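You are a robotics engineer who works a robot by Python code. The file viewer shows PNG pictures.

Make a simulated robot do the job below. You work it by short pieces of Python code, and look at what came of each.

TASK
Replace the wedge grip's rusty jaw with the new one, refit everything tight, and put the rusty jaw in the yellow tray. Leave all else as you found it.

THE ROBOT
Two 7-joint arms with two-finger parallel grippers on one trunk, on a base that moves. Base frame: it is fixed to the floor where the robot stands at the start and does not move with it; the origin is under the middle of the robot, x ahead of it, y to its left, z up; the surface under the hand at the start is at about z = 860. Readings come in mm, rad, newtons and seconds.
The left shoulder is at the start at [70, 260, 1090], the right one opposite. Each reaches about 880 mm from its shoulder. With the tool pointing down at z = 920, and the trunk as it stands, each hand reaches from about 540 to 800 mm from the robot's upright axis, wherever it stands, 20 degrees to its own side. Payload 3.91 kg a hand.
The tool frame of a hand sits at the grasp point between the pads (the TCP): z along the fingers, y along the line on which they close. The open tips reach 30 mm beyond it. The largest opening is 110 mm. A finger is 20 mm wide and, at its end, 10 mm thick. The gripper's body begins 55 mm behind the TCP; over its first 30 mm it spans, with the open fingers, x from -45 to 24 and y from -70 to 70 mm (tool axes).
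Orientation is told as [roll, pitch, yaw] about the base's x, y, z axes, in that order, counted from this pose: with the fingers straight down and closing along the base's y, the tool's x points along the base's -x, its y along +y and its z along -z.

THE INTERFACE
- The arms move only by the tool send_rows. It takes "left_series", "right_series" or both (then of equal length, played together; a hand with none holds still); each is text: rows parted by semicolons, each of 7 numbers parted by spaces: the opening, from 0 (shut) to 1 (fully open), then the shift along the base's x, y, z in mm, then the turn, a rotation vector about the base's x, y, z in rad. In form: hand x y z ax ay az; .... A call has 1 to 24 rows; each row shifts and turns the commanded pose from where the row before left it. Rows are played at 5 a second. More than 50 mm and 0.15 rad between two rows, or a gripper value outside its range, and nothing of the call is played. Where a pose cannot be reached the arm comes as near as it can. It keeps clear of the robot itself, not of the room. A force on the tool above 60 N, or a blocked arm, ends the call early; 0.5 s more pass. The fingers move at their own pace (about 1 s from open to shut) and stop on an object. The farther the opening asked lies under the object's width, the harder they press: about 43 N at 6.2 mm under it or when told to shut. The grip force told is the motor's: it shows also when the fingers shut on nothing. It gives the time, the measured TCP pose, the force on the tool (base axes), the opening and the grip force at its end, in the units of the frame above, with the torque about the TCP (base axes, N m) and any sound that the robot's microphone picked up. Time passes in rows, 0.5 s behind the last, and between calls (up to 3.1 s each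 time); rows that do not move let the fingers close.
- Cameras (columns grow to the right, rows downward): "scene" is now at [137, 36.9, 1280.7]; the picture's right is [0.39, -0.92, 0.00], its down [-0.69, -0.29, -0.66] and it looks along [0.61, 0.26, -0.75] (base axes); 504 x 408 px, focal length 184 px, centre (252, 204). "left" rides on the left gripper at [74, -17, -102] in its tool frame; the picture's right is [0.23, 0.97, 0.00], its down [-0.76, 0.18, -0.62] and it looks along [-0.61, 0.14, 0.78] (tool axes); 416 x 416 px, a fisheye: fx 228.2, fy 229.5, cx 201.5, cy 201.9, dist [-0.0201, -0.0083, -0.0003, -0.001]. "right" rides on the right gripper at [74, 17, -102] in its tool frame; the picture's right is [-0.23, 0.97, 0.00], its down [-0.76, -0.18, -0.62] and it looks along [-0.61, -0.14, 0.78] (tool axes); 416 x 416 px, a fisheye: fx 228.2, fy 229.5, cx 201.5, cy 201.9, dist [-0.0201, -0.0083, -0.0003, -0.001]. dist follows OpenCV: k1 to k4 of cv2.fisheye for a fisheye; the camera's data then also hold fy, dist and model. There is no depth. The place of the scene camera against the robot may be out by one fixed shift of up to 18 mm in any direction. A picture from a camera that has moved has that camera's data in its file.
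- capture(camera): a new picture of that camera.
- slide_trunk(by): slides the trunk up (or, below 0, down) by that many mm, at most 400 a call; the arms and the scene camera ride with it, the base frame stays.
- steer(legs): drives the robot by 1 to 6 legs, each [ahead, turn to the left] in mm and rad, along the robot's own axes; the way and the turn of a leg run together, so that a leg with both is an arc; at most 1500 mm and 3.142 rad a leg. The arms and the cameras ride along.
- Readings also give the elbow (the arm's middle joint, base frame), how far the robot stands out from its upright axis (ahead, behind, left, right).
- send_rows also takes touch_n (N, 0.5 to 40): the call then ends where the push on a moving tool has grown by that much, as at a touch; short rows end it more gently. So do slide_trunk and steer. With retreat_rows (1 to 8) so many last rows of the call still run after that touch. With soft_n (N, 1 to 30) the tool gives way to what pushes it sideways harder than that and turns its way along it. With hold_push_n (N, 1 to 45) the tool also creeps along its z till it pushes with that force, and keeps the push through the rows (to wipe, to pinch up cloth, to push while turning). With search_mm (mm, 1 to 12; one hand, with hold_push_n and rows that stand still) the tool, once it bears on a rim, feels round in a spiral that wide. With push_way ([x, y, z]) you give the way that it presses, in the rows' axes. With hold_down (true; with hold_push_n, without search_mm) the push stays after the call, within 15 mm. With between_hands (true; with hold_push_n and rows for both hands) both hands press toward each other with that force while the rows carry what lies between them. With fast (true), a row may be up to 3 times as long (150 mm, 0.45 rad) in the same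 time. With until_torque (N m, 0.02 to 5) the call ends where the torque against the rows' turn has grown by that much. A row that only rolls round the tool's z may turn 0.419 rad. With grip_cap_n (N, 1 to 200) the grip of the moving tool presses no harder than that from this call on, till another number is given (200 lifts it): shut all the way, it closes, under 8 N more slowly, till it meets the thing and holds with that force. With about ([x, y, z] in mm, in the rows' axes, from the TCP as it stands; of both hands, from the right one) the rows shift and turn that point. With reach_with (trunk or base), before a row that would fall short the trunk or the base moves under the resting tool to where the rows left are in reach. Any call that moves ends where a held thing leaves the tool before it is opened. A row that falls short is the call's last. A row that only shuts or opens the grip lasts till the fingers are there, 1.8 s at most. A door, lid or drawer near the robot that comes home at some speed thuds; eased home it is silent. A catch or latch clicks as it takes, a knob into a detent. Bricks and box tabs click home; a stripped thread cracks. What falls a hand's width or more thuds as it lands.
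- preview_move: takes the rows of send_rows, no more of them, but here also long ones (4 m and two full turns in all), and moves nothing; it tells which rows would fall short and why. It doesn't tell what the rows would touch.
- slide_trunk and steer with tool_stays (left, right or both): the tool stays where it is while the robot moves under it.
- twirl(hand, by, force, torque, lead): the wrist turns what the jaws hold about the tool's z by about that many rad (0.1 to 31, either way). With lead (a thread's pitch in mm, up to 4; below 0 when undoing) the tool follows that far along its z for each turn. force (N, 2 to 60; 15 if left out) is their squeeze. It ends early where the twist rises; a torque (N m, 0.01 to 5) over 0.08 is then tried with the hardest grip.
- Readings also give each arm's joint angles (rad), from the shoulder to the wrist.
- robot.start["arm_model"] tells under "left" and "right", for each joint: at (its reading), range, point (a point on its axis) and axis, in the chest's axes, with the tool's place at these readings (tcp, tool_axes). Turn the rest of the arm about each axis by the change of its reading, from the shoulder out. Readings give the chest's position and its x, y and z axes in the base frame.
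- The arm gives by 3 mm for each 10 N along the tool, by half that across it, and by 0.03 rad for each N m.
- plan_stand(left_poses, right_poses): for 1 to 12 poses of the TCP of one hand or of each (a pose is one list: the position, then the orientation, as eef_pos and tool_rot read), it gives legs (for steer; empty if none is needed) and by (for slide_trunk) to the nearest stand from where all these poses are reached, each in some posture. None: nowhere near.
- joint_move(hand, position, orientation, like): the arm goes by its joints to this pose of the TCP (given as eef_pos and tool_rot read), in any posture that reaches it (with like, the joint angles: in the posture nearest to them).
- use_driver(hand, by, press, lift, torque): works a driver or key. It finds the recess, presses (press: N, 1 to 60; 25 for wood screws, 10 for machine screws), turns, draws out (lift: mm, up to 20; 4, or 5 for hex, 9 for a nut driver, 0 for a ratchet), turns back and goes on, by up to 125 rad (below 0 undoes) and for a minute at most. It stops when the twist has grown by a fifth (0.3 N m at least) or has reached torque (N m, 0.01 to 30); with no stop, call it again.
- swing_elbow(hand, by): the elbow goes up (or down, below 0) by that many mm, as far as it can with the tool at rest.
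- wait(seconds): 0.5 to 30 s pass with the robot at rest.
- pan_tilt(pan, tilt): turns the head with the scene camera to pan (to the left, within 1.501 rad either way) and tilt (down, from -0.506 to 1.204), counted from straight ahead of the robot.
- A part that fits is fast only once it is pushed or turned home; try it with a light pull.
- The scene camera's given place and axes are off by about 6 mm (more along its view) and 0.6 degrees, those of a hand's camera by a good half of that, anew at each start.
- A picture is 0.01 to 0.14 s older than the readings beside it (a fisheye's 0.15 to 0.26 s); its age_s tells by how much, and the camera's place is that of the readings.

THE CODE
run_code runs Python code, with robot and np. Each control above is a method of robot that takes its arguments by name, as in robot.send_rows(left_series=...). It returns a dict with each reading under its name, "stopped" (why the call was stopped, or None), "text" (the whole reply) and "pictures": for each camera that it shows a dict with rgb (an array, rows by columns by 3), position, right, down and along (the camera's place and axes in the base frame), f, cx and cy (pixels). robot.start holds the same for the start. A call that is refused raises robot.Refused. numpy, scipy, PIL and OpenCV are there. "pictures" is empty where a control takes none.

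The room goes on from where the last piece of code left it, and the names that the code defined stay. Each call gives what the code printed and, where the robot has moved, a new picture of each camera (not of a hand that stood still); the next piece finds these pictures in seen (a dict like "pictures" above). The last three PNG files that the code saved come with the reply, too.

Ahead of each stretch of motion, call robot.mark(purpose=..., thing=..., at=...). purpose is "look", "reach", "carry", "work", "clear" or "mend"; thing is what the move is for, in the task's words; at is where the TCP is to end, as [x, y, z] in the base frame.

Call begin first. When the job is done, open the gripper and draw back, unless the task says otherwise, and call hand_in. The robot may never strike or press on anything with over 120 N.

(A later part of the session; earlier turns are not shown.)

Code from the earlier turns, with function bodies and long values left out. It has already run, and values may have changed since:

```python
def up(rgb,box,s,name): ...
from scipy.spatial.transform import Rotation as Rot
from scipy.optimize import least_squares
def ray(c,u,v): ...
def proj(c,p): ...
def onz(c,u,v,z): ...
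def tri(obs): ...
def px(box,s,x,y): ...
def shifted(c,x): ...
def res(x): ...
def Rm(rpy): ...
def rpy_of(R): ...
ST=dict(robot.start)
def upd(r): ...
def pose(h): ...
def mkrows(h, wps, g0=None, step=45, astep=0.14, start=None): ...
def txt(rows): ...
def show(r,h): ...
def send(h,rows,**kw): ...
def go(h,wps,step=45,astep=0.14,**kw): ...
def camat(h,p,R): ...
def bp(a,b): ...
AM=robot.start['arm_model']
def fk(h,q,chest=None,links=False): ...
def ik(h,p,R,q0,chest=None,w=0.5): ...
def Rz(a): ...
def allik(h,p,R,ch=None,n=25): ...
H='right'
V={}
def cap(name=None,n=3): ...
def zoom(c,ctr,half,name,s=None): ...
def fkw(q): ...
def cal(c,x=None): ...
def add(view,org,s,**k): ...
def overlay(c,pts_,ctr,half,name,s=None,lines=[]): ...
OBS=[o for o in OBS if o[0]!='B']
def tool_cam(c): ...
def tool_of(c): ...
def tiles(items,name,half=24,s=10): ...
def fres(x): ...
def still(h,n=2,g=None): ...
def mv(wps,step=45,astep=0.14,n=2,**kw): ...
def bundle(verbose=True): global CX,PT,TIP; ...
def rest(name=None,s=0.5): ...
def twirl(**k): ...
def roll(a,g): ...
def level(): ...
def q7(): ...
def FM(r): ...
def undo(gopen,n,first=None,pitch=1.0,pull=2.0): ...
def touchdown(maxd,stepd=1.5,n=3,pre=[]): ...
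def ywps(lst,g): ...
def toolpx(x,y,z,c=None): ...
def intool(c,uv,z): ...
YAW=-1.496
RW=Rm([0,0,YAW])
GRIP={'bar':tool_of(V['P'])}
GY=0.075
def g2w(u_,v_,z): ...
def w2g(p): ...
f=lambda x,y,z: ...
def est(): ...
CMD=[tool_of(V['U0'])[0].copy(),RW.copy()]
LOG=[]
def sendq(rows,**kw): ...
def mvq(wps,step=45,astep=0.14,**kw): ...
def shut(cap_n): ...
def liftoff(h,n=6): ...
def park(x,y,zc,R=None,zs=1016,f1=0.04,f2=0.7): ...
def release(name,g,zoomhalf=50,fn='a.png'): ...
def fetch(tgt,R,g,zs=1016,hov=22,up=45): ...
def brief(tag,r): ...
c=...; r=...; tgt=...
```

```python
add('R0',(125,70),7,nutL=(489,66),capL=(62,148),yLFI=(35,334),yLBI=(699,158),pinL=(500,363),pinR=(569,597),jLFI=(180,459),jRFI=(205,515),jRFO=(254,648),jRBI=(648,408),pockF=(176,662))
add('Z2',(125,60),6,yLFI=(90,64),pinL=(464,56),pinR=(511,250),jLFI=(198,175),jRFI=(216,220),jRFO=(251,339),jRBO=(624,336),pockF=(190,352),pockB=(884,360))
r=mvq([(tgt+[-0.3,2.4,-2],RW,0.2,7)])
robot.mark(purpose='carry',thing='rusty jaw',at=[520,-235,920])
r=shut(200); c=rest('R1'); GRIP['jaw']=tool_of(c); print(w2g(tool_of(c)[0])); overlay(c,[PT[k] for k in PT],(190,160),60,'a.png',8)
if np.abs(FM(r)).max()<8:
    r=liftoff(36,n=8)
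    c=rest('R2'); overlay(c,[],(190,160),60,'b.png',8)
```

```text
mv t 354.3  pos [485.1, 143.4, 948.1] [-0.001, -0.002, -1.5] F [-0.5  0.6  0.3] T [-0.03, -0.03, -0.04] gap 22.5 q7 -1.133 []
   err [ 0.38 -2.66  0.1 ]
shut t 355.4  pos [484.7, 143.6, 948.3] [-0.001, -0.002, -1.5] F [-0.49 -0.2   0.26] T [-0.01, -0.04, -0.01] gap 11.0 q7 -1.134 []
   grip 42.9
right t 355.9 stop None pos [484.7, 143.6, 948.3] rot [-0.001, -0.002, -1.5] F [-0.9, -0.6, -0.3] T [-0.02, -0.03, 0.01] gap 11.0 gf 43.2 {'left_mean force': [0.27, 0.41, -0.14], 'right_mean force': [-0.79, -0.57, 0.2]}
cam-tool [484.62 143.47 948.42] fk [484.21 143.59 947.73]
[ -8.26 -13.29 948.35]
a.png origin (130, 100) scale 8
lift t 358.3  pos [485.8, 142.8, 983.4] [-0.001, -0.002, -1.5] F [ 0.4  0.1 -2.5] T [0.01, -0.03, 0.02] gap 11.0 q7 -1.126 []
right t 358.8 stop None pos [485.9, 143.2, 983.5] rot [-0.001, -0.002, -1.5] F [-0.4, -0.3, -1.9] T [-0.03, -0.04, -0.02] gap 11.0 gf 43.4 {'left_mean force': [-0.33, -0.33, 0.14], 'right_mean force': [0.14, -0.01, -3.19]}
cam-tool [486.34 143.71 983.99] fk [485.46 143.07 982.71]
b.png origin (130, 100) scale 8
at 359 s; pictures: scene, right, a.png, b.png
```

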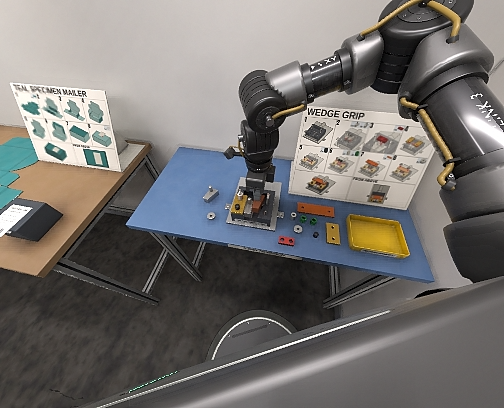

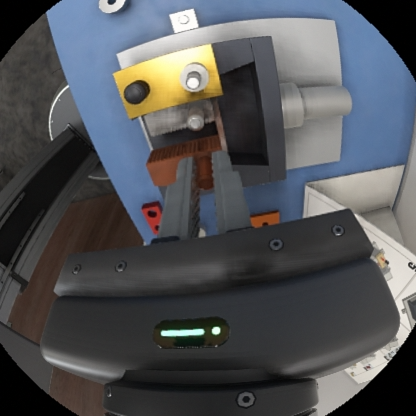

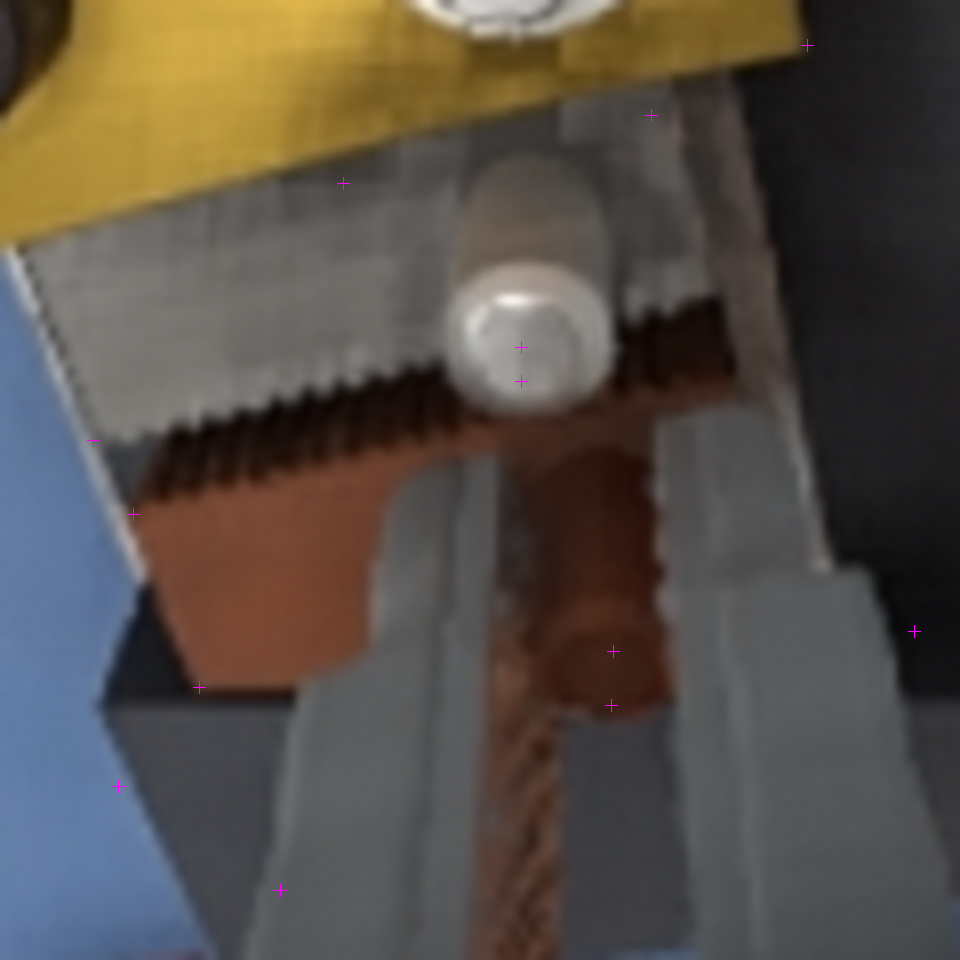

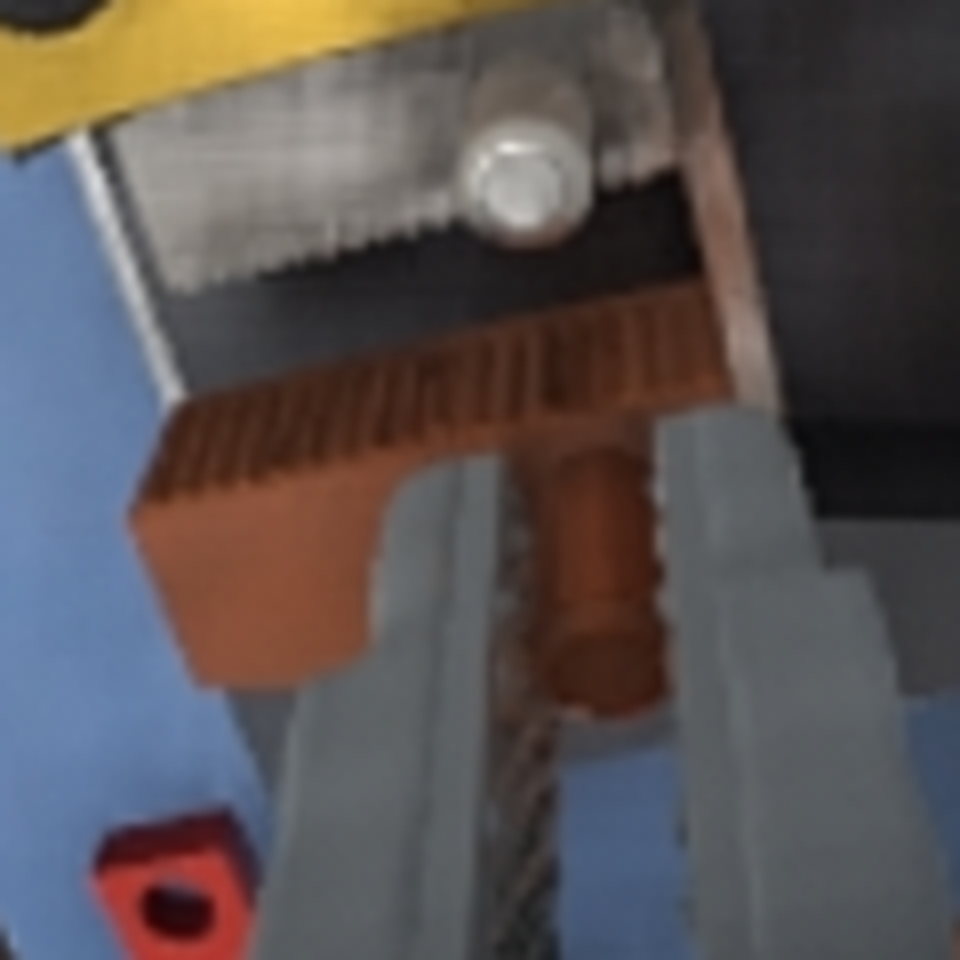

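```python
c0=cal(V['0']); cc=cal(V['pk_cap'])
print(tri([(c0,104,115.5),(cc,*px((0,155),7,325,225))]))
for z in (885,892): print([onz(c0,*uv,z) for uv in [(34,154),(104,115.5),(133,176),(67,207)]])
for x,y in ((530,-240),(520,-250)):
    rows=mkrows(H,[([486,140,1035],RW,0),([520,-130,1020],RW,0),([x,y,970],RW,0),([x,y,920],RW,0)],start=(CMD[0].copy(),CMD[1].copy()))
    print(robot.preview_move(right_series=txt(rows))['text'])
```

```text
(array([ 424.16, -155.07,  899.68]), array([1.9, 1.9]))
[array([ 437.98, -317.51,  885.  ]), array([ 428.07, -161.53,  885.  ]), array([ 529.09, -156.72,  885.  ]), array([ 555.61, -312.77,  885.  ])]
[array([ 436.61, -310.03,  892.  ]), array([ 426.95, -157.92,  892.  ]), array([ 525.46, -153.23,  892.  ]), array([ 551.32, -305.4 ,  892.  ])]
every row is in reach
every row is in reach
at 359 s; pictures: scene
```

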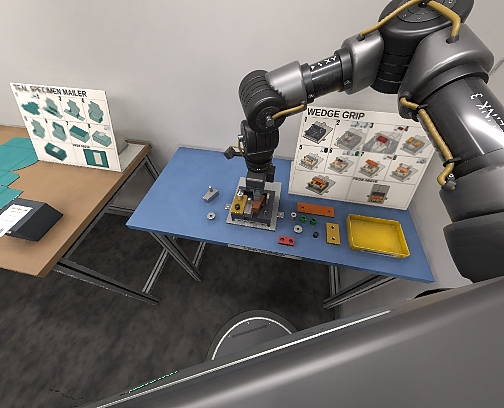

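```python
robot.mark(purpose='carry',thing='rusty jaw to the yellow tray',at=[506,-228,918])
w=[([486,140,1035],RW,0),([505,-110,1022],RW,0),([506,-225,975],RW,0),([506,-228,945],RW,0,20),([506,-228,928],RW,0,9)]
t=robot.preview_move(right_series=txt(mkrows(H,w,start=(CMD[0].copy(),CMD[1].copy()))))['text']; print(t)
if 'every row' in t:
    r=mvq(w); r=touchdown(18,n=3)
```

```text
every row is in reach
mv t 361.3 stopped in row 11 (right hand): the arm was blocked (forearm pos [506.6, -135.2, 1012.9] [-0.003, -0.005, -1.497] F [ 0.4 -0.3 -2.5] T [0.01, -0.02, 0.01] gap 11.0 q7 -1.408 ['the right forearm leant on something, up to 42 N', 'stops so far: 1']
   err [0. 0. 0.]
touch t 364.1  pos [505.3, -135.5, 993.7] [-0.002, -0.003, -1.497] F [ 0.2 -0.4 -2.9] T [0.0, 0.01, 0.03] gap 11.0 q7 -1.414 ['the right forearm leant on something, up to 10 N', 'stops so far: 1']
at 364 s; pictures: scene, right
```

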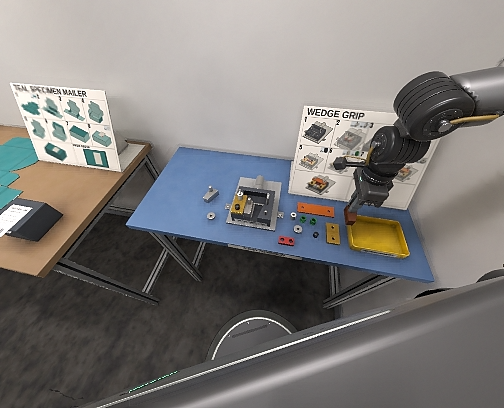

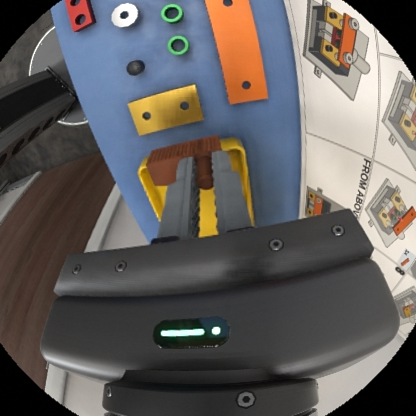

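```python
print(r['text'])
sc=robot.capture(camera='scene')['pictures']['scene']; up(sc['rgb'],(300,0,504,330),4,'a.png')
A=np.array(ST['chest axes']).T
def links(q):
    P_,Q,L=fk(H,q,[0,0,0],True); return (A@L.T).T+np.array(ST['chest position'])
print(links(ST['right_joint angles']))
for cm,m,q,_ in LOG:
    if m[1]<-50: print(m,links(q)[3])
```

```text
t: 364.1
left_eef_pos: [180.0, 608.0, 1281.2]
left_tool_rot: [0.0, 0.001, 0.522]
left_wrist_force: [0.0, 0.0, -0.3]
left_wrist_torque: [-0.05, 0.02, 0.01]
left_finger_gap: 110.1
left_grip_force: 0.0
left_joint angles: [-0.333, 2.559, 0.426, 1.634, -1.356, 0.899, 2.133]
left_elbow: [-54.8, 497.3, 1527.2]
right_eef_pos: [505.3, -135.5, 993.7]
right_tool_rot: [-0.002, -0.003, -1.497]
right_wrist_force: [0.2, -0.4, -2.9]
right_wrist_torque: [0.0, 0.01, 0.03]
right_finger_gap: 11.0
right_grip_force: 43.0
right_joint angles: [2.107, 1.023, -2.183, 2.377, -1.281, 0.086, -1.414]
right_elbow: [515.9, -363.7, 1327.4]
right joints allow a turn about the tool's z of: [4.363, -1.571]
the right forearm leant on something, up to 10 N
trunk travel left (down, up): [-740.0, 200.0]
robot x, y, heading: [2.6, -1.0, 0.519]
stands out: [511.0, 284.0, 538.0, 646.0]
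chest position: [0.5, -0.6, 1229.8]
chest axes: [[0.8676, 0.4973, -0.0003], [-0.4973, 0.8676, 0.0002], [0.0003, 0.0, 1.0]]
head pan, tilt: [-0.248, 0.949]
stops so far: 1
[[ 154.55 -129.   1229.84]
 [ 190.48 -191.74 1229.73]
 [ 282.85 -250.62 1259.93]
 [ 515.66 -362.52 1326.  ]
 [ 500.2  -137.87 1262.19]
 [ 506.58 -136.47 1184.91]
 [ 506.66 -136.59 1129.91]]
[495.9 -54.1 903.8] [ 562.88 -255.62 1267.23]
[496.  -53.4 893. ] [ 563.94 -254.04 1258.18]
[496.2 -53.3 892.8] [ 563.94 -254.04 1258.18]
[450.5 -65.  897.3] [ 565.23 -239.6  1267.6 ]
[450.1 -63.1 890.1] [ 566.   -238.14 1261.32]
[449.8 -63.  890.8] [ 566.08 -237.39 1261.4 ]
[ 468.4 -117.2  900.1] [ 547.26 -316.62 1265.56]
[ 468.6 -118.4  892.9] [ 547.94 -316.22 1259.62]
[ 468.5 -118.3  892.9] [ 547.94 -316.22 1259.62]
[ 506.6 -135.2 1012.9] [ 510.54 -365.88 1336.58]
[ 505.3 -135.5  993.7] [ 515.66 -362.52 1326.  ]
at 364 s; pictures: a.png
```

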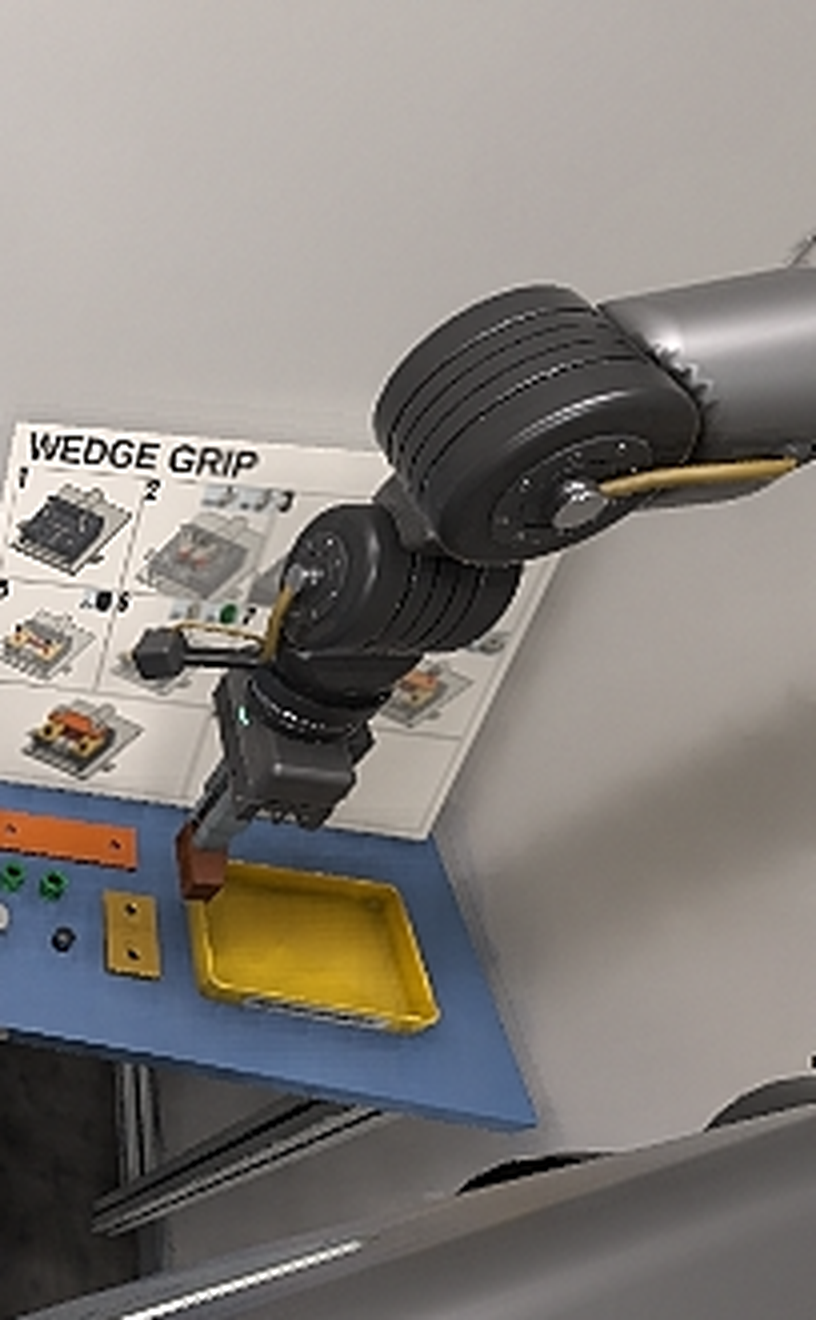

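```python
th=0.5205; CH=np.array([0.5,-0.6,1230.])
def scan(p,R,dz=0):
    rg=np.array(AM[H]['range']); pr=Rz(-th)@(np.array(p,float)-CH-[0,0,dz]); Rr=Rz(-th)@R; out=[]; q=np.array(ST['right_joint angles'])
    for q3 in np.arange(-2.55,-1.2,0.15):
        def f(x):
            qq=np.insert(x,2,q3); P_,Q=fk(H,qq,[0,0,0]); return np.concatenate([P_-pr,200*Rot.from_matrix(Q@Rr.T).as_rotvec()])
        s_=least_squares(f,np.clip(np.delete(q,2),np.delete(rg[:,0],2)+1e-3,np.delete(rg[:,1],2)-1e-3),bounds=(np.delete(rg[:,0],2),np.delete(rg[:,1],2)),max_nfev=40)
        qq=np.insert(s_.x,2,q3)
        if np.linalg.norm(s_.fun)<1: out.append((qq,Rz(th)@fk(H,qq,[0,0,0],True)[2][3]+CH+[0,0,dz]))
    return out
for p,R,dz in (([505,-135,994],RW,0),([506,-195,918],RW,0),([506,-195,965],RW,0),([506,-195,918],RW,150),([506,-195,965],RW,150),([480,-195,918],RW,0),([506,-200,922],Rot.from_rotvec([-0.3,0,0]).as_matrix()@RW,0)):
    print(p,dz,R[:,2])
    for qq,el in scan(p,R,dz): print('    ',qq,el)
```

```text
[505, -135, 994] 0 [ 0.  0. -1.]
     [ 2.32  0.89 -2.55  2.38 -1.02  0.07 -1.42] [ 506.93 -337.09 1381.37]
     [ 2.24  0.95 -2.4   2.38 -1.13  0.07 -1.41] [ 511.49 -349.42 1357.53]
     [ 2.14  1.   -2.25  2.38 -1.23  0.08 -1.41] [ 515.18 -357.91 1335.5 ]
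     [ 2.05  1.04 -2.1   2.38 -1.32  0.08 -1.4 ] [ 518.2  -363.57 1315.12]
     [ 1.95  1.06 -1.95  2.38 -1.41  0.09 -1.4 ] [ 520.71 -367.1  1296.07]
[506, -195, 918] 0 [ 0.  0. -1.]
     [ 2.11  1.12 -2.55  2.32 -1.06 -0.14 -1.65] [ 501.51 -397.57 1301.16]
     [ 2.02  1.17 -2.4   2.32 -1.15 -0.14 -1.65] [ 498.84 -406.97 1282.58]
     [ 1.92  1.2  -2.25  2.32 -1.23 -0.14 -1.65] [ 496.5  -413.58 1266.2 ]
     [ 1.82  1.23 -2.1   2.32 -1.3  -0.14 -1.65] [ 494.41 -418.29 1251.55]
     [ 1.7   1.25 -1.95  2.32 -1.36 -0.14 -1.65] [ 492.52 -421.68 1238.16]
     [ 1.59  1.26 -1.8   2.32 -1.41 -0.14 -1.65] [ 490.75 -424.08 1225.6 ]
     [ 1.47  1.26 -1.65  2.32 -1.46 -0.14 -1.65] [ 489.05 -425.71 1213.5 ]
[506, -195, 965] 0 [ 0.  0. -1.]
     [ 2.29  1.13 -2.55  2.37 -1.16 -0.02 -1.6 ] [ 486.98 -408.38 1326.59]
     [ 2.2   1.18 -2.4   2.38 -1.24 -0.01 -1.6 ] [ 487.02 -415.94 1307.26]
     [ 2.1   1.22 -2.25  2.38 -1.32 -0.01 -1.6 ] [ 487.07 -420.98 1290.45]
     [ 1.99  1.24 -2.1   2.38 -1.38 -0.   -1.59] [ 487.13 -424.32 1275.57]
     [ 1.88  1.26 -1.95  2.38 -1.44  0.   -1.59] [ 487.19 -426.48 1262.08]
[506, -195, 918] 150 [ 0.  0. -1.]
     [ 1.61  0.99 -2.55  2.03 -0.67 -0.35 -1.84] [ 536.2  -347.71 1362.53]
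     [ 1.53  1.05 -2.4   2.02 -0.76 -0.36 -1.86] [ 527.2  -364.25 1348.17]
     [ 1.44  1.09 -2.25  2.02 -0.85 -0.37 -1.89] [ 518.68 -377.12 1334.51]
     [ 1.34  1.12 -2.1   2.02 -0.92 -0.39 -1.9 ] [ 510.65 -387.25 1321.56]
     [ 1.24  1.14 -1.95  2.01 -0.99 -0.4  -1.92] [ 503.02 -395.35 1309.21]
     [ 1.13  1.16 -1.8   2.01 -1.05 -0.41 -1.93] [ 495.66 -401.88 1297.26]
     [ 1.03  1.16 -1.65  2.   -1.11 -0.43 -1.95] [ 488.44 -407.2  1285.47]
     [ 0.92  1.16 -1.5   2.   -1.17 -0.44 -1.96] [ 481.21 -411.5  1273.61]
     [ 0.81  1.16 -1.35  1.99 -1.23 -0.45 -1.97] [ 473.82 -414.88 1261.41]
[506, -195, 965] 150 [ 0.  0. -1.]
     [ 1.76  1.05 -2.55  2.13 -0.8  -0.32 -1.78] [ 527.73 -365.74 1392.29]
     [ 1.67  1.1  -2.4   2.13 -0.89 -0.33 -1.8 ] [ 520.19 -379.99 1376.27]
     [ 1.58  1.14 -2.25  2.13 -0.97 -0.33 -1.81] [ 513.28 -390.78 1361.49]
     [ 1.48  1.17 -2.1   2.13 -1.05 -0.34 -1.82] [ 506.9  -399.09 1347.79]
     [ 1.37  1.19 -1.95  2.12 -1.11 -0.35 -1.83] [ 500.94 -405.59 1334.93]
     [ 1.26  1.2  -1.8   2.12 -1.17 -0.36 -1.83] [ 495.27 -410.74 1322.63]
     [ 1.15  1.21 -1.65  2.12 -1.23 -0.37 -1.84] [ 489.75 -414.84 1310.6 ]
     [ 1.04  1.21 -1.5   2.11 -1.29 -0.38 -1.85] [ 484.24 -418.05 1298.56]
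     [ 0.93  1.2  -1.35  2.11 -1.35 -0.39 -1.85] [ 478.62 -420.48 1286.22]
[480, -195, 918] 0 [ 0.  0. -1.]
     [ 2.1   1.12 -2.55  2.41 -1.07 -0.2  -1.57] [ 501.97 -397.55 1299.21]
     [ 2.01  1.17 -2.4   2.41 -1.16 -0.19 -1.56] [ 499.1  -407.05 1280.64]
     [ 1.91  1.21 -2.25  2.42 -1.24 -0.18 -1.56] [ 496.59 -413.76 1264.29]
     [ 1.8   1.23 -2.1   2.42 -1.31 -0.18 -1.55] [ 494.34 -418.57 1249.67]
     [ 1.69  1.25 -1.95  2.42 -1.37 -0.17 -1.55] [ 492.28 -422.04 1236.3 ]
     [ 1.58  1.26 -1.8   2.42 -1.42 -0.17 -1.55] [ 490.36 -424.54 1223.77]
[506, -200, 922] 0 [ 0.   -0.3  -0.96]
     [ 2.03  0.83 -2.55  2.3  -1.19 -0.08 -1.4 ] [ 542.33 -298.12 1325.18]
     [ 1.95  0.89 -2.4   2.3  -1.31 -0.09 -1.4 ] [ 542.31 -314.87 1302.3 ]
     [ 1.86  0.94 -2.25  2.3  -1.42 -0.09 -1.4 ] [ 541.51 -327.35 1280.52]
at 364 s; pictures: none, as the robot has not moved
```

```python
RT=Rot.from_rotvec(Rz(GY)@np.array([-0.33,0,0])).as_matrix()@RW
for p in ([506,-165,980],[507,-183,955],[507,-185,920]):
    print(p,[(round(qq[2],2),round(el[1])) for qq,el in scan(p,RT)])
CMD[0]=np.array(ST['right_eef_pos'],float); CMD[1]=RW.copy()
w=[([506,-163,982],RT,0,20),([507,-183,957],RT,0,15),([507,-185,930],RT,0,10)]
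print(robot.preview_move(right_series=txt(mkrows(H,w,astep=0.1,start=(CMD[0].copy(),CMD[1].copy()))))['text'])
```

```text
[506, -165, 980] [(np.float64(-2.55), -255), (np.float64(-2.4), -273), (np.float64(-2.25), -286)]
[507, -183, 955] [(np.float64(-2.55), -272), (np.float64(-2.4), -290), (np.float64(-2.25), -303)]
[507, -185, 920] [(np.float64(-2.55), -266), (np.float64(-2.4), -285), (np.float64(-2.25), -299)]
every row is in reach
at 364 s; pictures: scene
```

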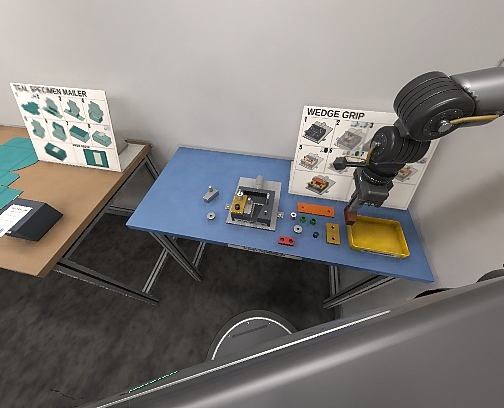

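```python
RT=Rot.from_rotvec(Rz(GY)@np.array([-0.30,0,0])).as_matrix()@RW
def ok(r): return not r['stopped'] and 'leant' not in r['text']
robot.mark(purpose='mend',thing='rusty jaw to the yellow tray, elbow clear of the wall',at=[507,-185,918])
r=mvq([([506,-155,984],RT,0,20)],astep=0.1); print(r['right_elbow'])
if not r['stopped'] and r['right_elbow'][1]>-320:
    r=mvq([([507,-183,960],RT,0,15),([507,-185,945],RT,0,10),([507,-185,930],RT,0,8)]); print(r['right_elbow'])
```

```text
mv t 365.3  pos [508.6, -155.9, 984.9] [-0.006, -0.304, -1.494] F [ 0.1 -0.2 -3.3] T [0.03, -0.06, 0.04] gap 11.0 q7 -1.29 ['stops so far: 1']
   err [ 2.6 -0.9  0.9]
[540.6, -281.0, 1353.0]
mv t 367.5  pos [508.1, -185.9, 930.2] [-0.006, -0.302, -1.494] F [-1.1  0.9 -2.4] T [0.03, -0.02, 0.01] gap 11.0 q7 -1.356 ['stops so far: 1']
   err [ 1.1 -0.9  0.2]
[543.4, -300.2, 1307.3]
at 368 s; pictures: scene, right
```

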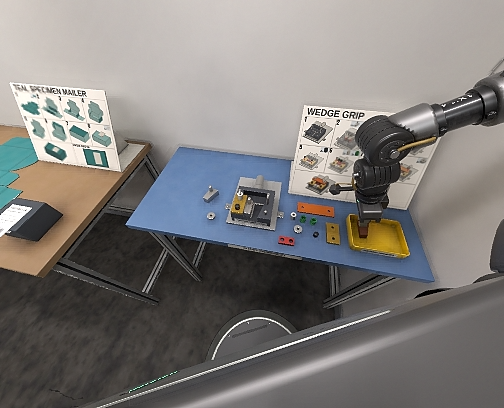

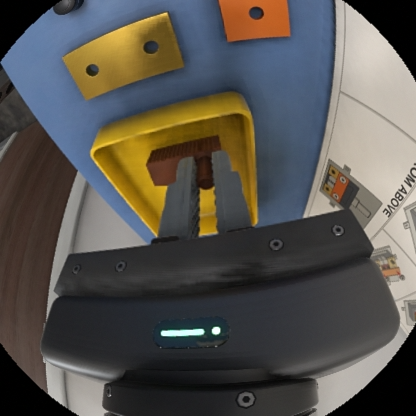

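```python
robot.mark(purpose='carry',thing='rusty jaw to the yellow tray',at=[507,-185,918])
r=touchdown(20,n=3); print(r['right_elbow'])
if r['stopped'] and 'force on the tool' in r['stopped']:
    robot.mark(purpose='clear',thing='rusty jaw',at=[507,-165,980])
    r=sendq([[0.24,0,0,0,0,0,0]]+still(H,2,0.24)); brief('open',r)
    c=rest('tray'); zoom(c,(180,170),90,'a.png')
```

```text
touch t 369.7 stopped in row 8 (right hand): the force on the tool changed pos [508.1, -185.7, 922.2] [-0.005, -0.302, -1.494] F [ 0.2 -0.4 -2. ] T [0.09, -0.02, 0.0] gap 11.0 q7 -1.358 ['stops so far: 1']
[545.5, -298.2, 1303.5]
open t 370.6  pos [508.2, -185.7, 922.1] [-0.005, -0.302, -1.494] F [-0.1   0.   -0.59] T [-0.02, -0.01, -0.01] gap 26.0 q7 -1.36 ['stops so far: 1']
right t 371.1 stop None pos [508.2, -185.7, 922.1] rot [-0.005, -0.302, -1.494] F [0.1, -0.4, 0.6] T [0.01, -0.03, 0.0] gap 26.0 gf 0.2 {'left_mean force': [0.11, -0.06, -0.1], 'right_mean force': [0.2, -0.55, 0.1]}
cam-tool [ 507.13 -184.27  923.02] fk [ 509.32 -185.91  922.38]
a.png origin (90, 80) scale 5
at 371 s; pictures: scene, right, a.png
```

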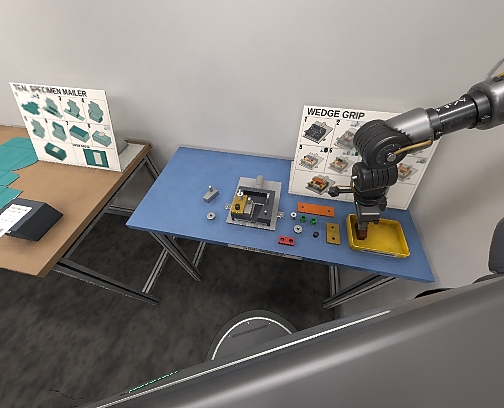

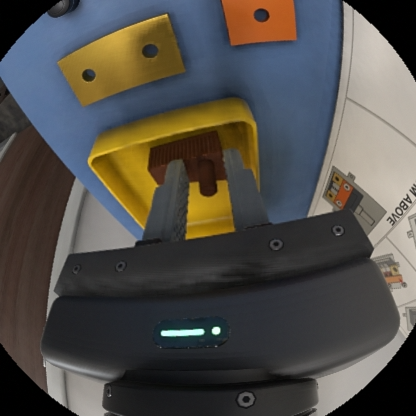

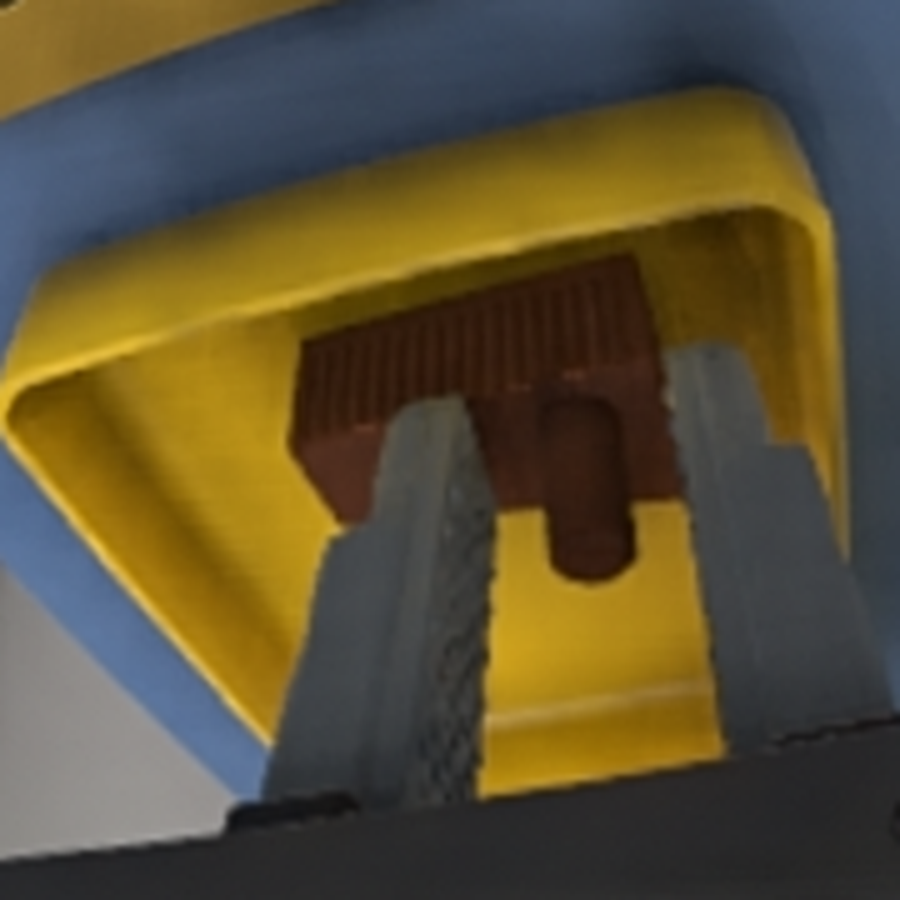

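```python
add('R1',(130,100),8,pinL=(524,350),pinR=(610,675),jLFI=(98,445),jRFI=(131,515),jRFO=(199,687),pockF=(101,705),yLBI=(804,52),jRBI=(738,381))
s=bundle(False); GO=np.r_[((PT['nutL']+PT['nutR'])/2)[:2],0]
for k in ['pinL','pinR','jLFI','jRFI','jRFO','jRBI','pockF','nutL','nutR','capR','yRBO']: print(k,w2g(PT[k]))
def one(n,z): 
    v,_,uv=[o for o in OBS if o[1]==n][0]; return onz(cal(V[v]),*uv,z)
old=np.array([one('jRFI',914) if 0 else PT['jRFI'],PT['jRFO'],one('jRBO',914.5),PT['jRBI'],PT['pinR']])[:,:2]
new=np.array([PT['jN2'],PT['jN1'],PT['jW1'],one('jW2',881),PT['jPin']])[:,:2]
print([w2g(np.r_[o,0])[:2] for o in old]); print(new)
def rigid(a,b):
    a0=a-a.mean(0);b0=b-b.mean(0); an=np.arctan2((a0[:,0]*b0[:,1]-a0[:,1]*b0[:,0]).sum(),(a0*b0).sum()); R=Rz(an)[:2,:2]
    return an,b.mean(0)-R@a.mean(0),b0-a0@R.T
an,tt,e_=rigid(old,new); print(an,e_); print(one('shortR',931),w2g(one('shortR',931)),w2g(one('shortR',929)))
```

```text
mount [ 0.51 -2.02 -2.22] [0.11 0.14 0.02] tip [ 9.65 30.05] sd [0.35 0.29 0.54] rms 0.7405853549220776
0 [ 1.06  2.17 -0.63] [-0.06  0.01 -0.08]
A [-0.5   0.33 -0.8 ] [ 0.34 -0.28  0.11]
B2 [ 0.1  -0.15 -0.25] [ 0.03 -0.02  0.02]
C [-0.78 -0.59  0.44] [ 0.01 -0.02  0.02]
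D [ 0.36 -0.79  0.32] [-0.02  0.    0.02]
G [ 0.49 -1.36 -0.17] [-0.01  0.04 -0.01]
J [-0.23 -0.15 -0.22] [-0.    0.01 -0.01]
K [-0.41 -0.03  0.11] [-0.01  0.02  0.01]
K0 [0.08 0.18 0.11] [ 0.02 -0.   -0.02]
M [-0.48 -0.21  0.13] [-0.01 -0.02  0.11]
O [-0.23  0.33 -0.07] [-0.02  0.01 -0.02]
P [-0.15 -0.36  0.17] [ 0.02 -0.03 -0.  ]
R0 [-0.01 -0.02  0.17] [-0.01  0.01 -0.05]
R1 [-0.04  0.11 -0.15] [0.   0.01 0.02]
T [ 0.14  0.29 -0.08] [ 0.03 -0.01 -0.01]
U0 [-0.46  0.71 -0.14] [-0.    0.01  0.01]
W0 [-0.02 -0.7   0.04] [-0.01 -0.02 -0.01]
X0 [-0.06  0.58  0.21] [0.03 0.06 0.03]
Y0 [ 0.53  0.07 -0.12] [ 0.01 -0.04 -0.  ]
Z0 [ 1.32  0.7  -0.02] [ 0.    0.01 -0.05]
Z2 [-0.01  0.03 -0.01] [ 0.01 -0.   -0.01]
res A barBL [ 0.37 -0.81]
res A yRFO [-0.3  -0.72]
res B2 nutR [-0.02 -0.88]
res B2 barBL [-0.01  0.96]
res C barFL [-0.98  0.35]
res G barBR [-0.04 -0.91]
res G barFL [-0.71 -0.14]
res K barFR [ 0.73 -0.36]
res G capL [-0.63  0.89]
res M capL [-0.3  -1.14]
res M jPin [0.2  0.88]
res O barBL [ 0.17 -0.79]
res T yLFO [ 0.7  -0.28]
res T yLFI [-0.27 -0.8 ]
res X0 capR [1.13 0.22]
res R0 pinR [-0.7   0.02]
res R0 jRBI [ 0.84 -0.07]
res R1 pinR [ 0.34 -1.98]
pinL [ -8.11  13.44 937.76]
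pinR [ -7.81 -13.13 936.68]
jLFI [-48.97   4.5  914.49]
jRFI [-48.61  -3.43 913.6 ]
jRFO [-49.13 -22.43 913.06]
jRBI [  5.08  -2.87 914.79]
pockF [-58.95 -21.73 913.37]
nutL [  0.03  45.34 965.46]
nutR [ -0.03 -45.34 964.86]
capR [-41.87 -45.7  934.48]
yRBO [ 15.67 -65.24 922.16]
[array([-48.61,  -3.43]), array([-49.13, -22.43]), array([  4.9 , -34.74]), array([ 5.08, -2.87]), array([ -7.81, -13.13])]
[[483.77 347.87]
 [480.82 329.64]
 [530.85 307.2 ]
 [537.35 337.87]
 [523.8  331.07]]
-0.2664534646748763 [[-0.85 -0.15]
 [ 0.32  0.18]
 [-0.34  0.1 ]
 [-0.09 -0.47]
 [ 0.96  0.35]]
[453.64 109.82 931.  ] [-41.57 -44.42 931.  ] [-42.11 -45.43 929.  ]
at 371 s; pictures: none, as the robot has not moved
```

```python
RN=Rm([0,0,YAW-0.27]); PIN=np.array([523.3,330.9,915.0])
w1=[([507,-168,975],RT,0.24,25),([500,-40,1012],RW,0.22),([495,135,1012],RW,0.22)]
w2=[([518,300,1005],RN,0.22),(PIN+[0,0,60],RN,0.22),(PIN+[0,0,28],RN,0.22,16)]
print(robot.preview_move(right_series=txt(mkrows(H,w1+w2+[(PIN,RN,0.22)],start=(CMD[0].copy(),CMD[1].copy()))))['text'])
robot.mark(purpose='reach',thing='new jaw',at=list(PIN))
r=mvq(w1)
c=rest('E0'); overlay(c,[PT[k] for k in ['pinL','pinR','jLFI','jRFI','jRFO','jRBI','pockF','nutL','nutR']],(185,140),60,'a.png',8)
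```

```text
every row is in reach
mv t 373.8  pos [495.1, 137.1, 1012.6] [0.0, -0.003, -1.495] F [-0.8 -0.4  0.3] T [0.0, -0.01, -0.01] gap 24.6 q7 -1.14 ['stops so far: 1']
   err [0.1 2.1 0.6]
right t 374.3 stop None pos [495.2, 136.8, 1012.4] rot [0.002, -0.003, -1.495] F [0.0, 0.6, 0.2] T [-0.03, 0.01, 0.01] gap 24.6 gf 0.0 {'left_mean force': [0.08, -0.02, 0.05], 'right_mean force': [-0.03, -0.08, 0.06]}
cam-tool [ 496.12  136.11 1012.55] fk [ 496.3   136.79 1013.04]
a.png origin (125, 80) scale 8
at 374 s; pictures: scene, right, a.png
```

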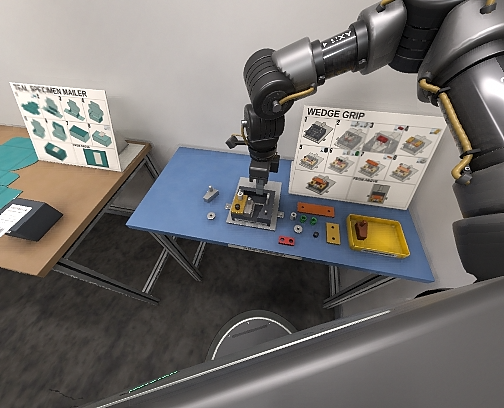

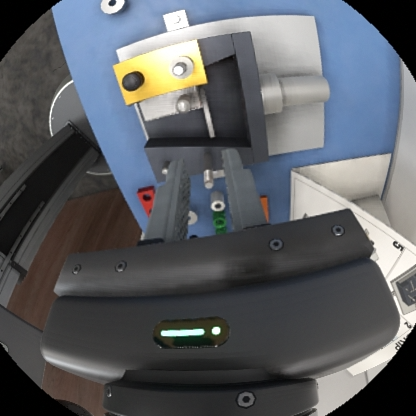

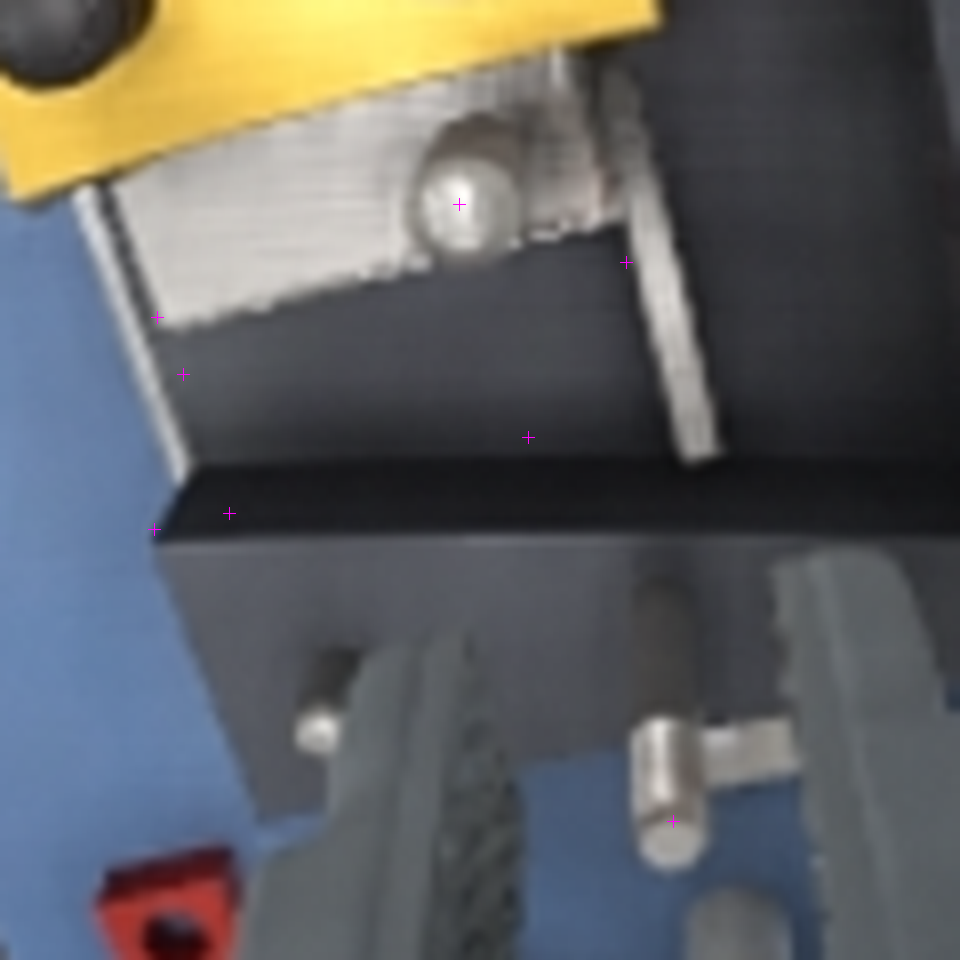

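```python
add('E0',(125,80),8,nutR=(669,841),pinL=(465,210),jLFI=(160,332),pockF=(152,541),yLFI=(14,200),yLBI=(665,24),shortR=(317,735))
r=mvq(w2)
c=rest('N0'); print(tool_of(c)[0]); overlay(c,[PT[k] for k in ['jN1','jN2','jW1','jPin']]+[one('jW2',881)],(185,150),60,'a.png',8)
```

```text
mv t 376.7  pos [525.8, 329.4, 943.8] [-0.004, -0.007, -1.768] F [0.4 0.1 0.1] T [-0.04, 0.01, 0.0] gap 24.6 q7 -1.257 ['stops so far: 1']
   err [ 2.5 -1.5  0.8]
right t 377.2 stop None pos [526.0, 329.2, 943.9] rot [-0.004, -0.007, -1.768] F [-1.0, 0.6, -0.7] T [-0.01, -0.03, -0.02] gap 24.6 gf 0.1 {'left_mean force': [0.1, 0.01, 0.15], 'right_mean force': [-0.13, 0.25, -0.03]}
cam-tool [525.65 329.59 943.44] fk [526.06 329.56 943.6 ]
[525.86 329.36 943.71]
a.png origin (125, 90) scale 8
at 377 s; pictures: scene, right, a.png
```

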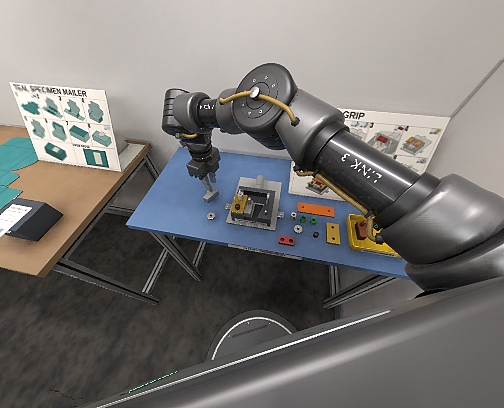

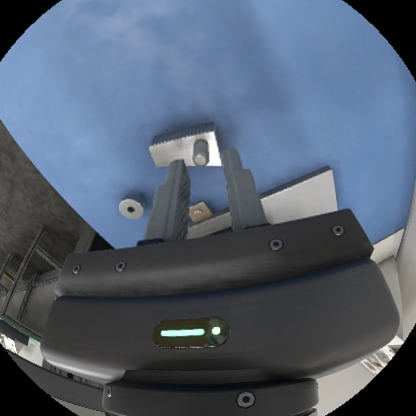

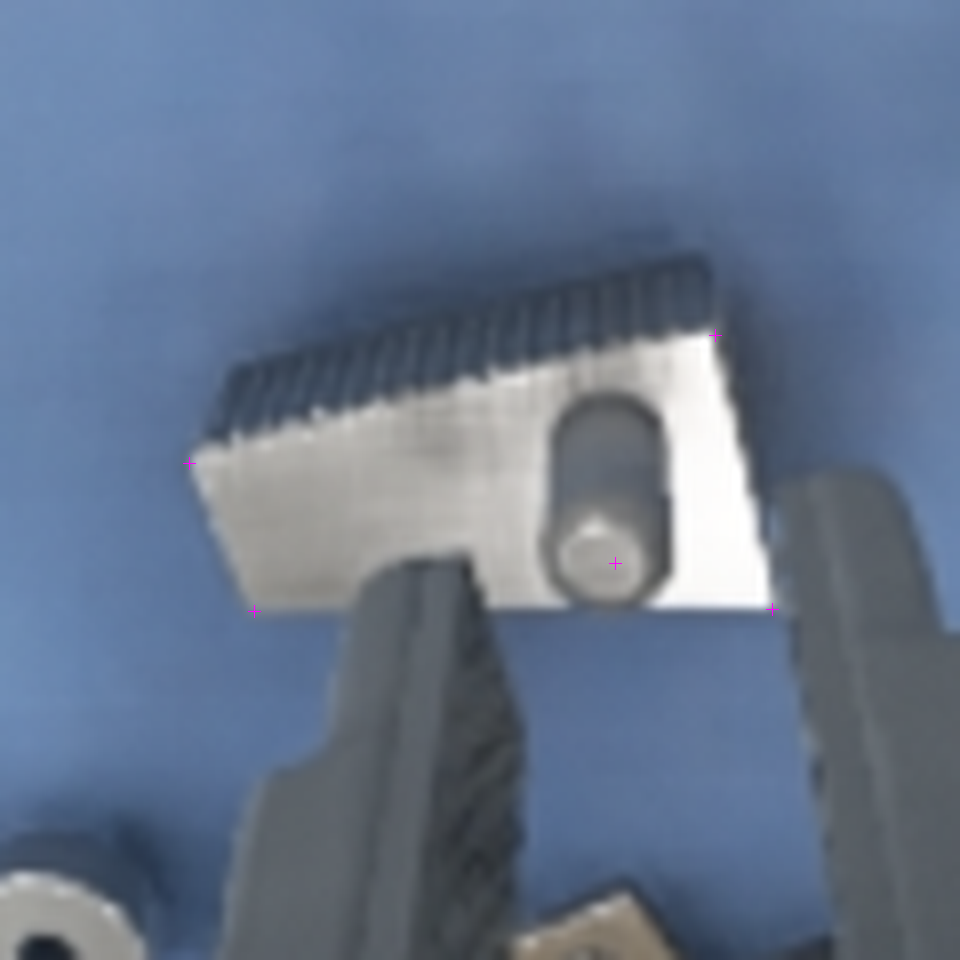

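```python
print(onz(cal(V['N0']),*px((125,90),8,604,563),906))
r=mvq([(CMD[0]+[-2.8,1.7,-14],RN,0.22,7),(CMD[0]+[-2.8,1.7,-28.3],RN,0.22,7)])
c=rest('N1'); overlay(c,[],(190,160),60,'a.png',8)
print(toolpx(0,0,10,c),toolpx(0,0,10,V['R1']),px((130,100),8,610,675))
```

```text
[522.92 331.59 906.  ]
mv t 378.8  pos [522.1, 333.8, 915.7] [-0.004, -0.007, -1.768] F [-0.5 -0.1  0.7] T [-0.02, 0.03, -0.01] gap 24.6 q7 -1.255 ['stops so far: 1']
   err [1.6 1.2 1. ]
right t 379.3 stop None pos [522.1, 333.8, 915.7] rot [-0.004, -0.007, -1.768] F [-0.6, -1.2, 1.1] T [-0.04, -0.01, -0.01] gap 24.3 gf 0.1 {'left_mean force': [-0.33, 0.3, 0.4], 'right_mean force': [-0.25, 0.05, 0.92]}
cam-tool [523.24 333.22 913.82] fk [523.89 332.7  914.8 ]
a.png origin (130, 100) scale 8
[205.52 183.26] [205.52 183.26] (205.75, 183.875)
at 379 s; pictures: scene, right, a.png
```

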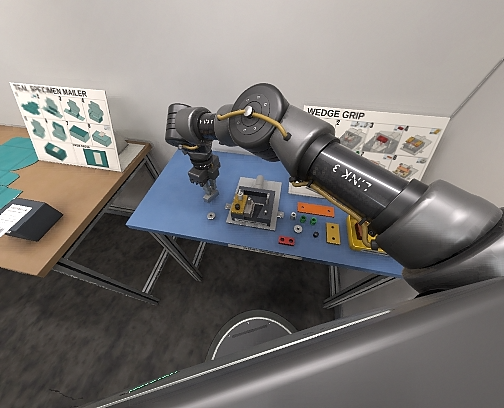

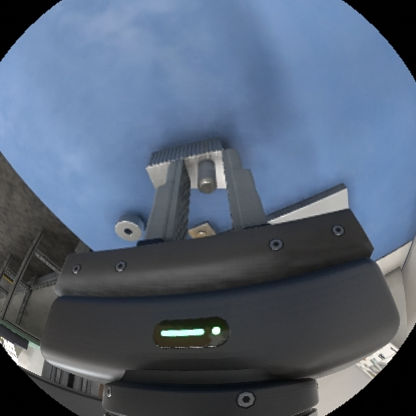

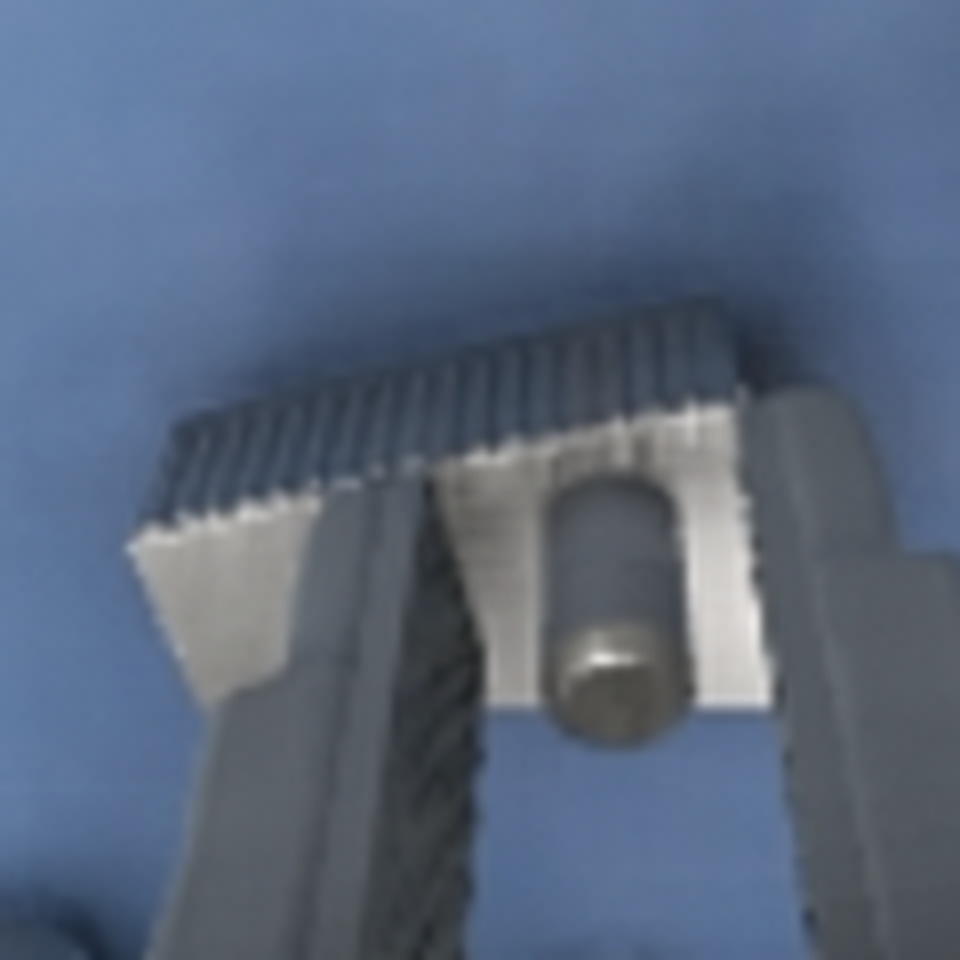

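```python
seatp=GRIP['jaw'][0]
robot.mark(purpose='carry',thing='new jaw',at=list(seatp))
r=shut(200)
r=mvq([(CMD[0]+[0,0,20],RN,0,10),(CMD[0]+[-3,-10,85],RN,0),([505,250,1038],Rm([0,0,YAW-0.13]),0),([486,150,1036],RW,0),([485,146,1005],RW,0,16),([485,146,985],RW,0,10)])
c=rest('N2'); overlay(c,[PT[k] for k in ['pinL','jLFI','yLBI','yLFI']],(190,160),60,'a.png',8)
```

```text
shut t 380.9  pos [522.2, 334.0, 915.8] [-0.002, -0.007, -1.768] F [ 0.4  -0.15  0.93] T [0.02, -0.05, 0.02] gap 11.1 q7 -1.253 ['stops so far: 1']
   grip 43.1
mv t 384.1  pos [487.6, 145.3, 984.9] [-0.004, -0.001, -1.497] F [-0.2  0.6 -3. ] T [0.0, -0.03, -0.02] gap 11.1 q7 -1.126 ['stops so far: 1']
   err [ 2.6 -0.7 -0.1]
right t 384.6 stop None pos [487.7, 145.5, 985.0] rot [-0.004, -0.001, -1.497] F [0.4, -0.2, -3.2] T [0.01, -0.01, 0.0] gap 11.1 gf 43.0 {'left_mean force': [-0.06, -0.11, -0.01], 'right_mean force': [-0.21, -0.32, -2.61]}
cam-tool [488.02 145.44 984.34] fk [487.7  145.29 984.69]
a.png origin (130, 100) scale 8
at 385 s; pictures: scene, right, a.png
```

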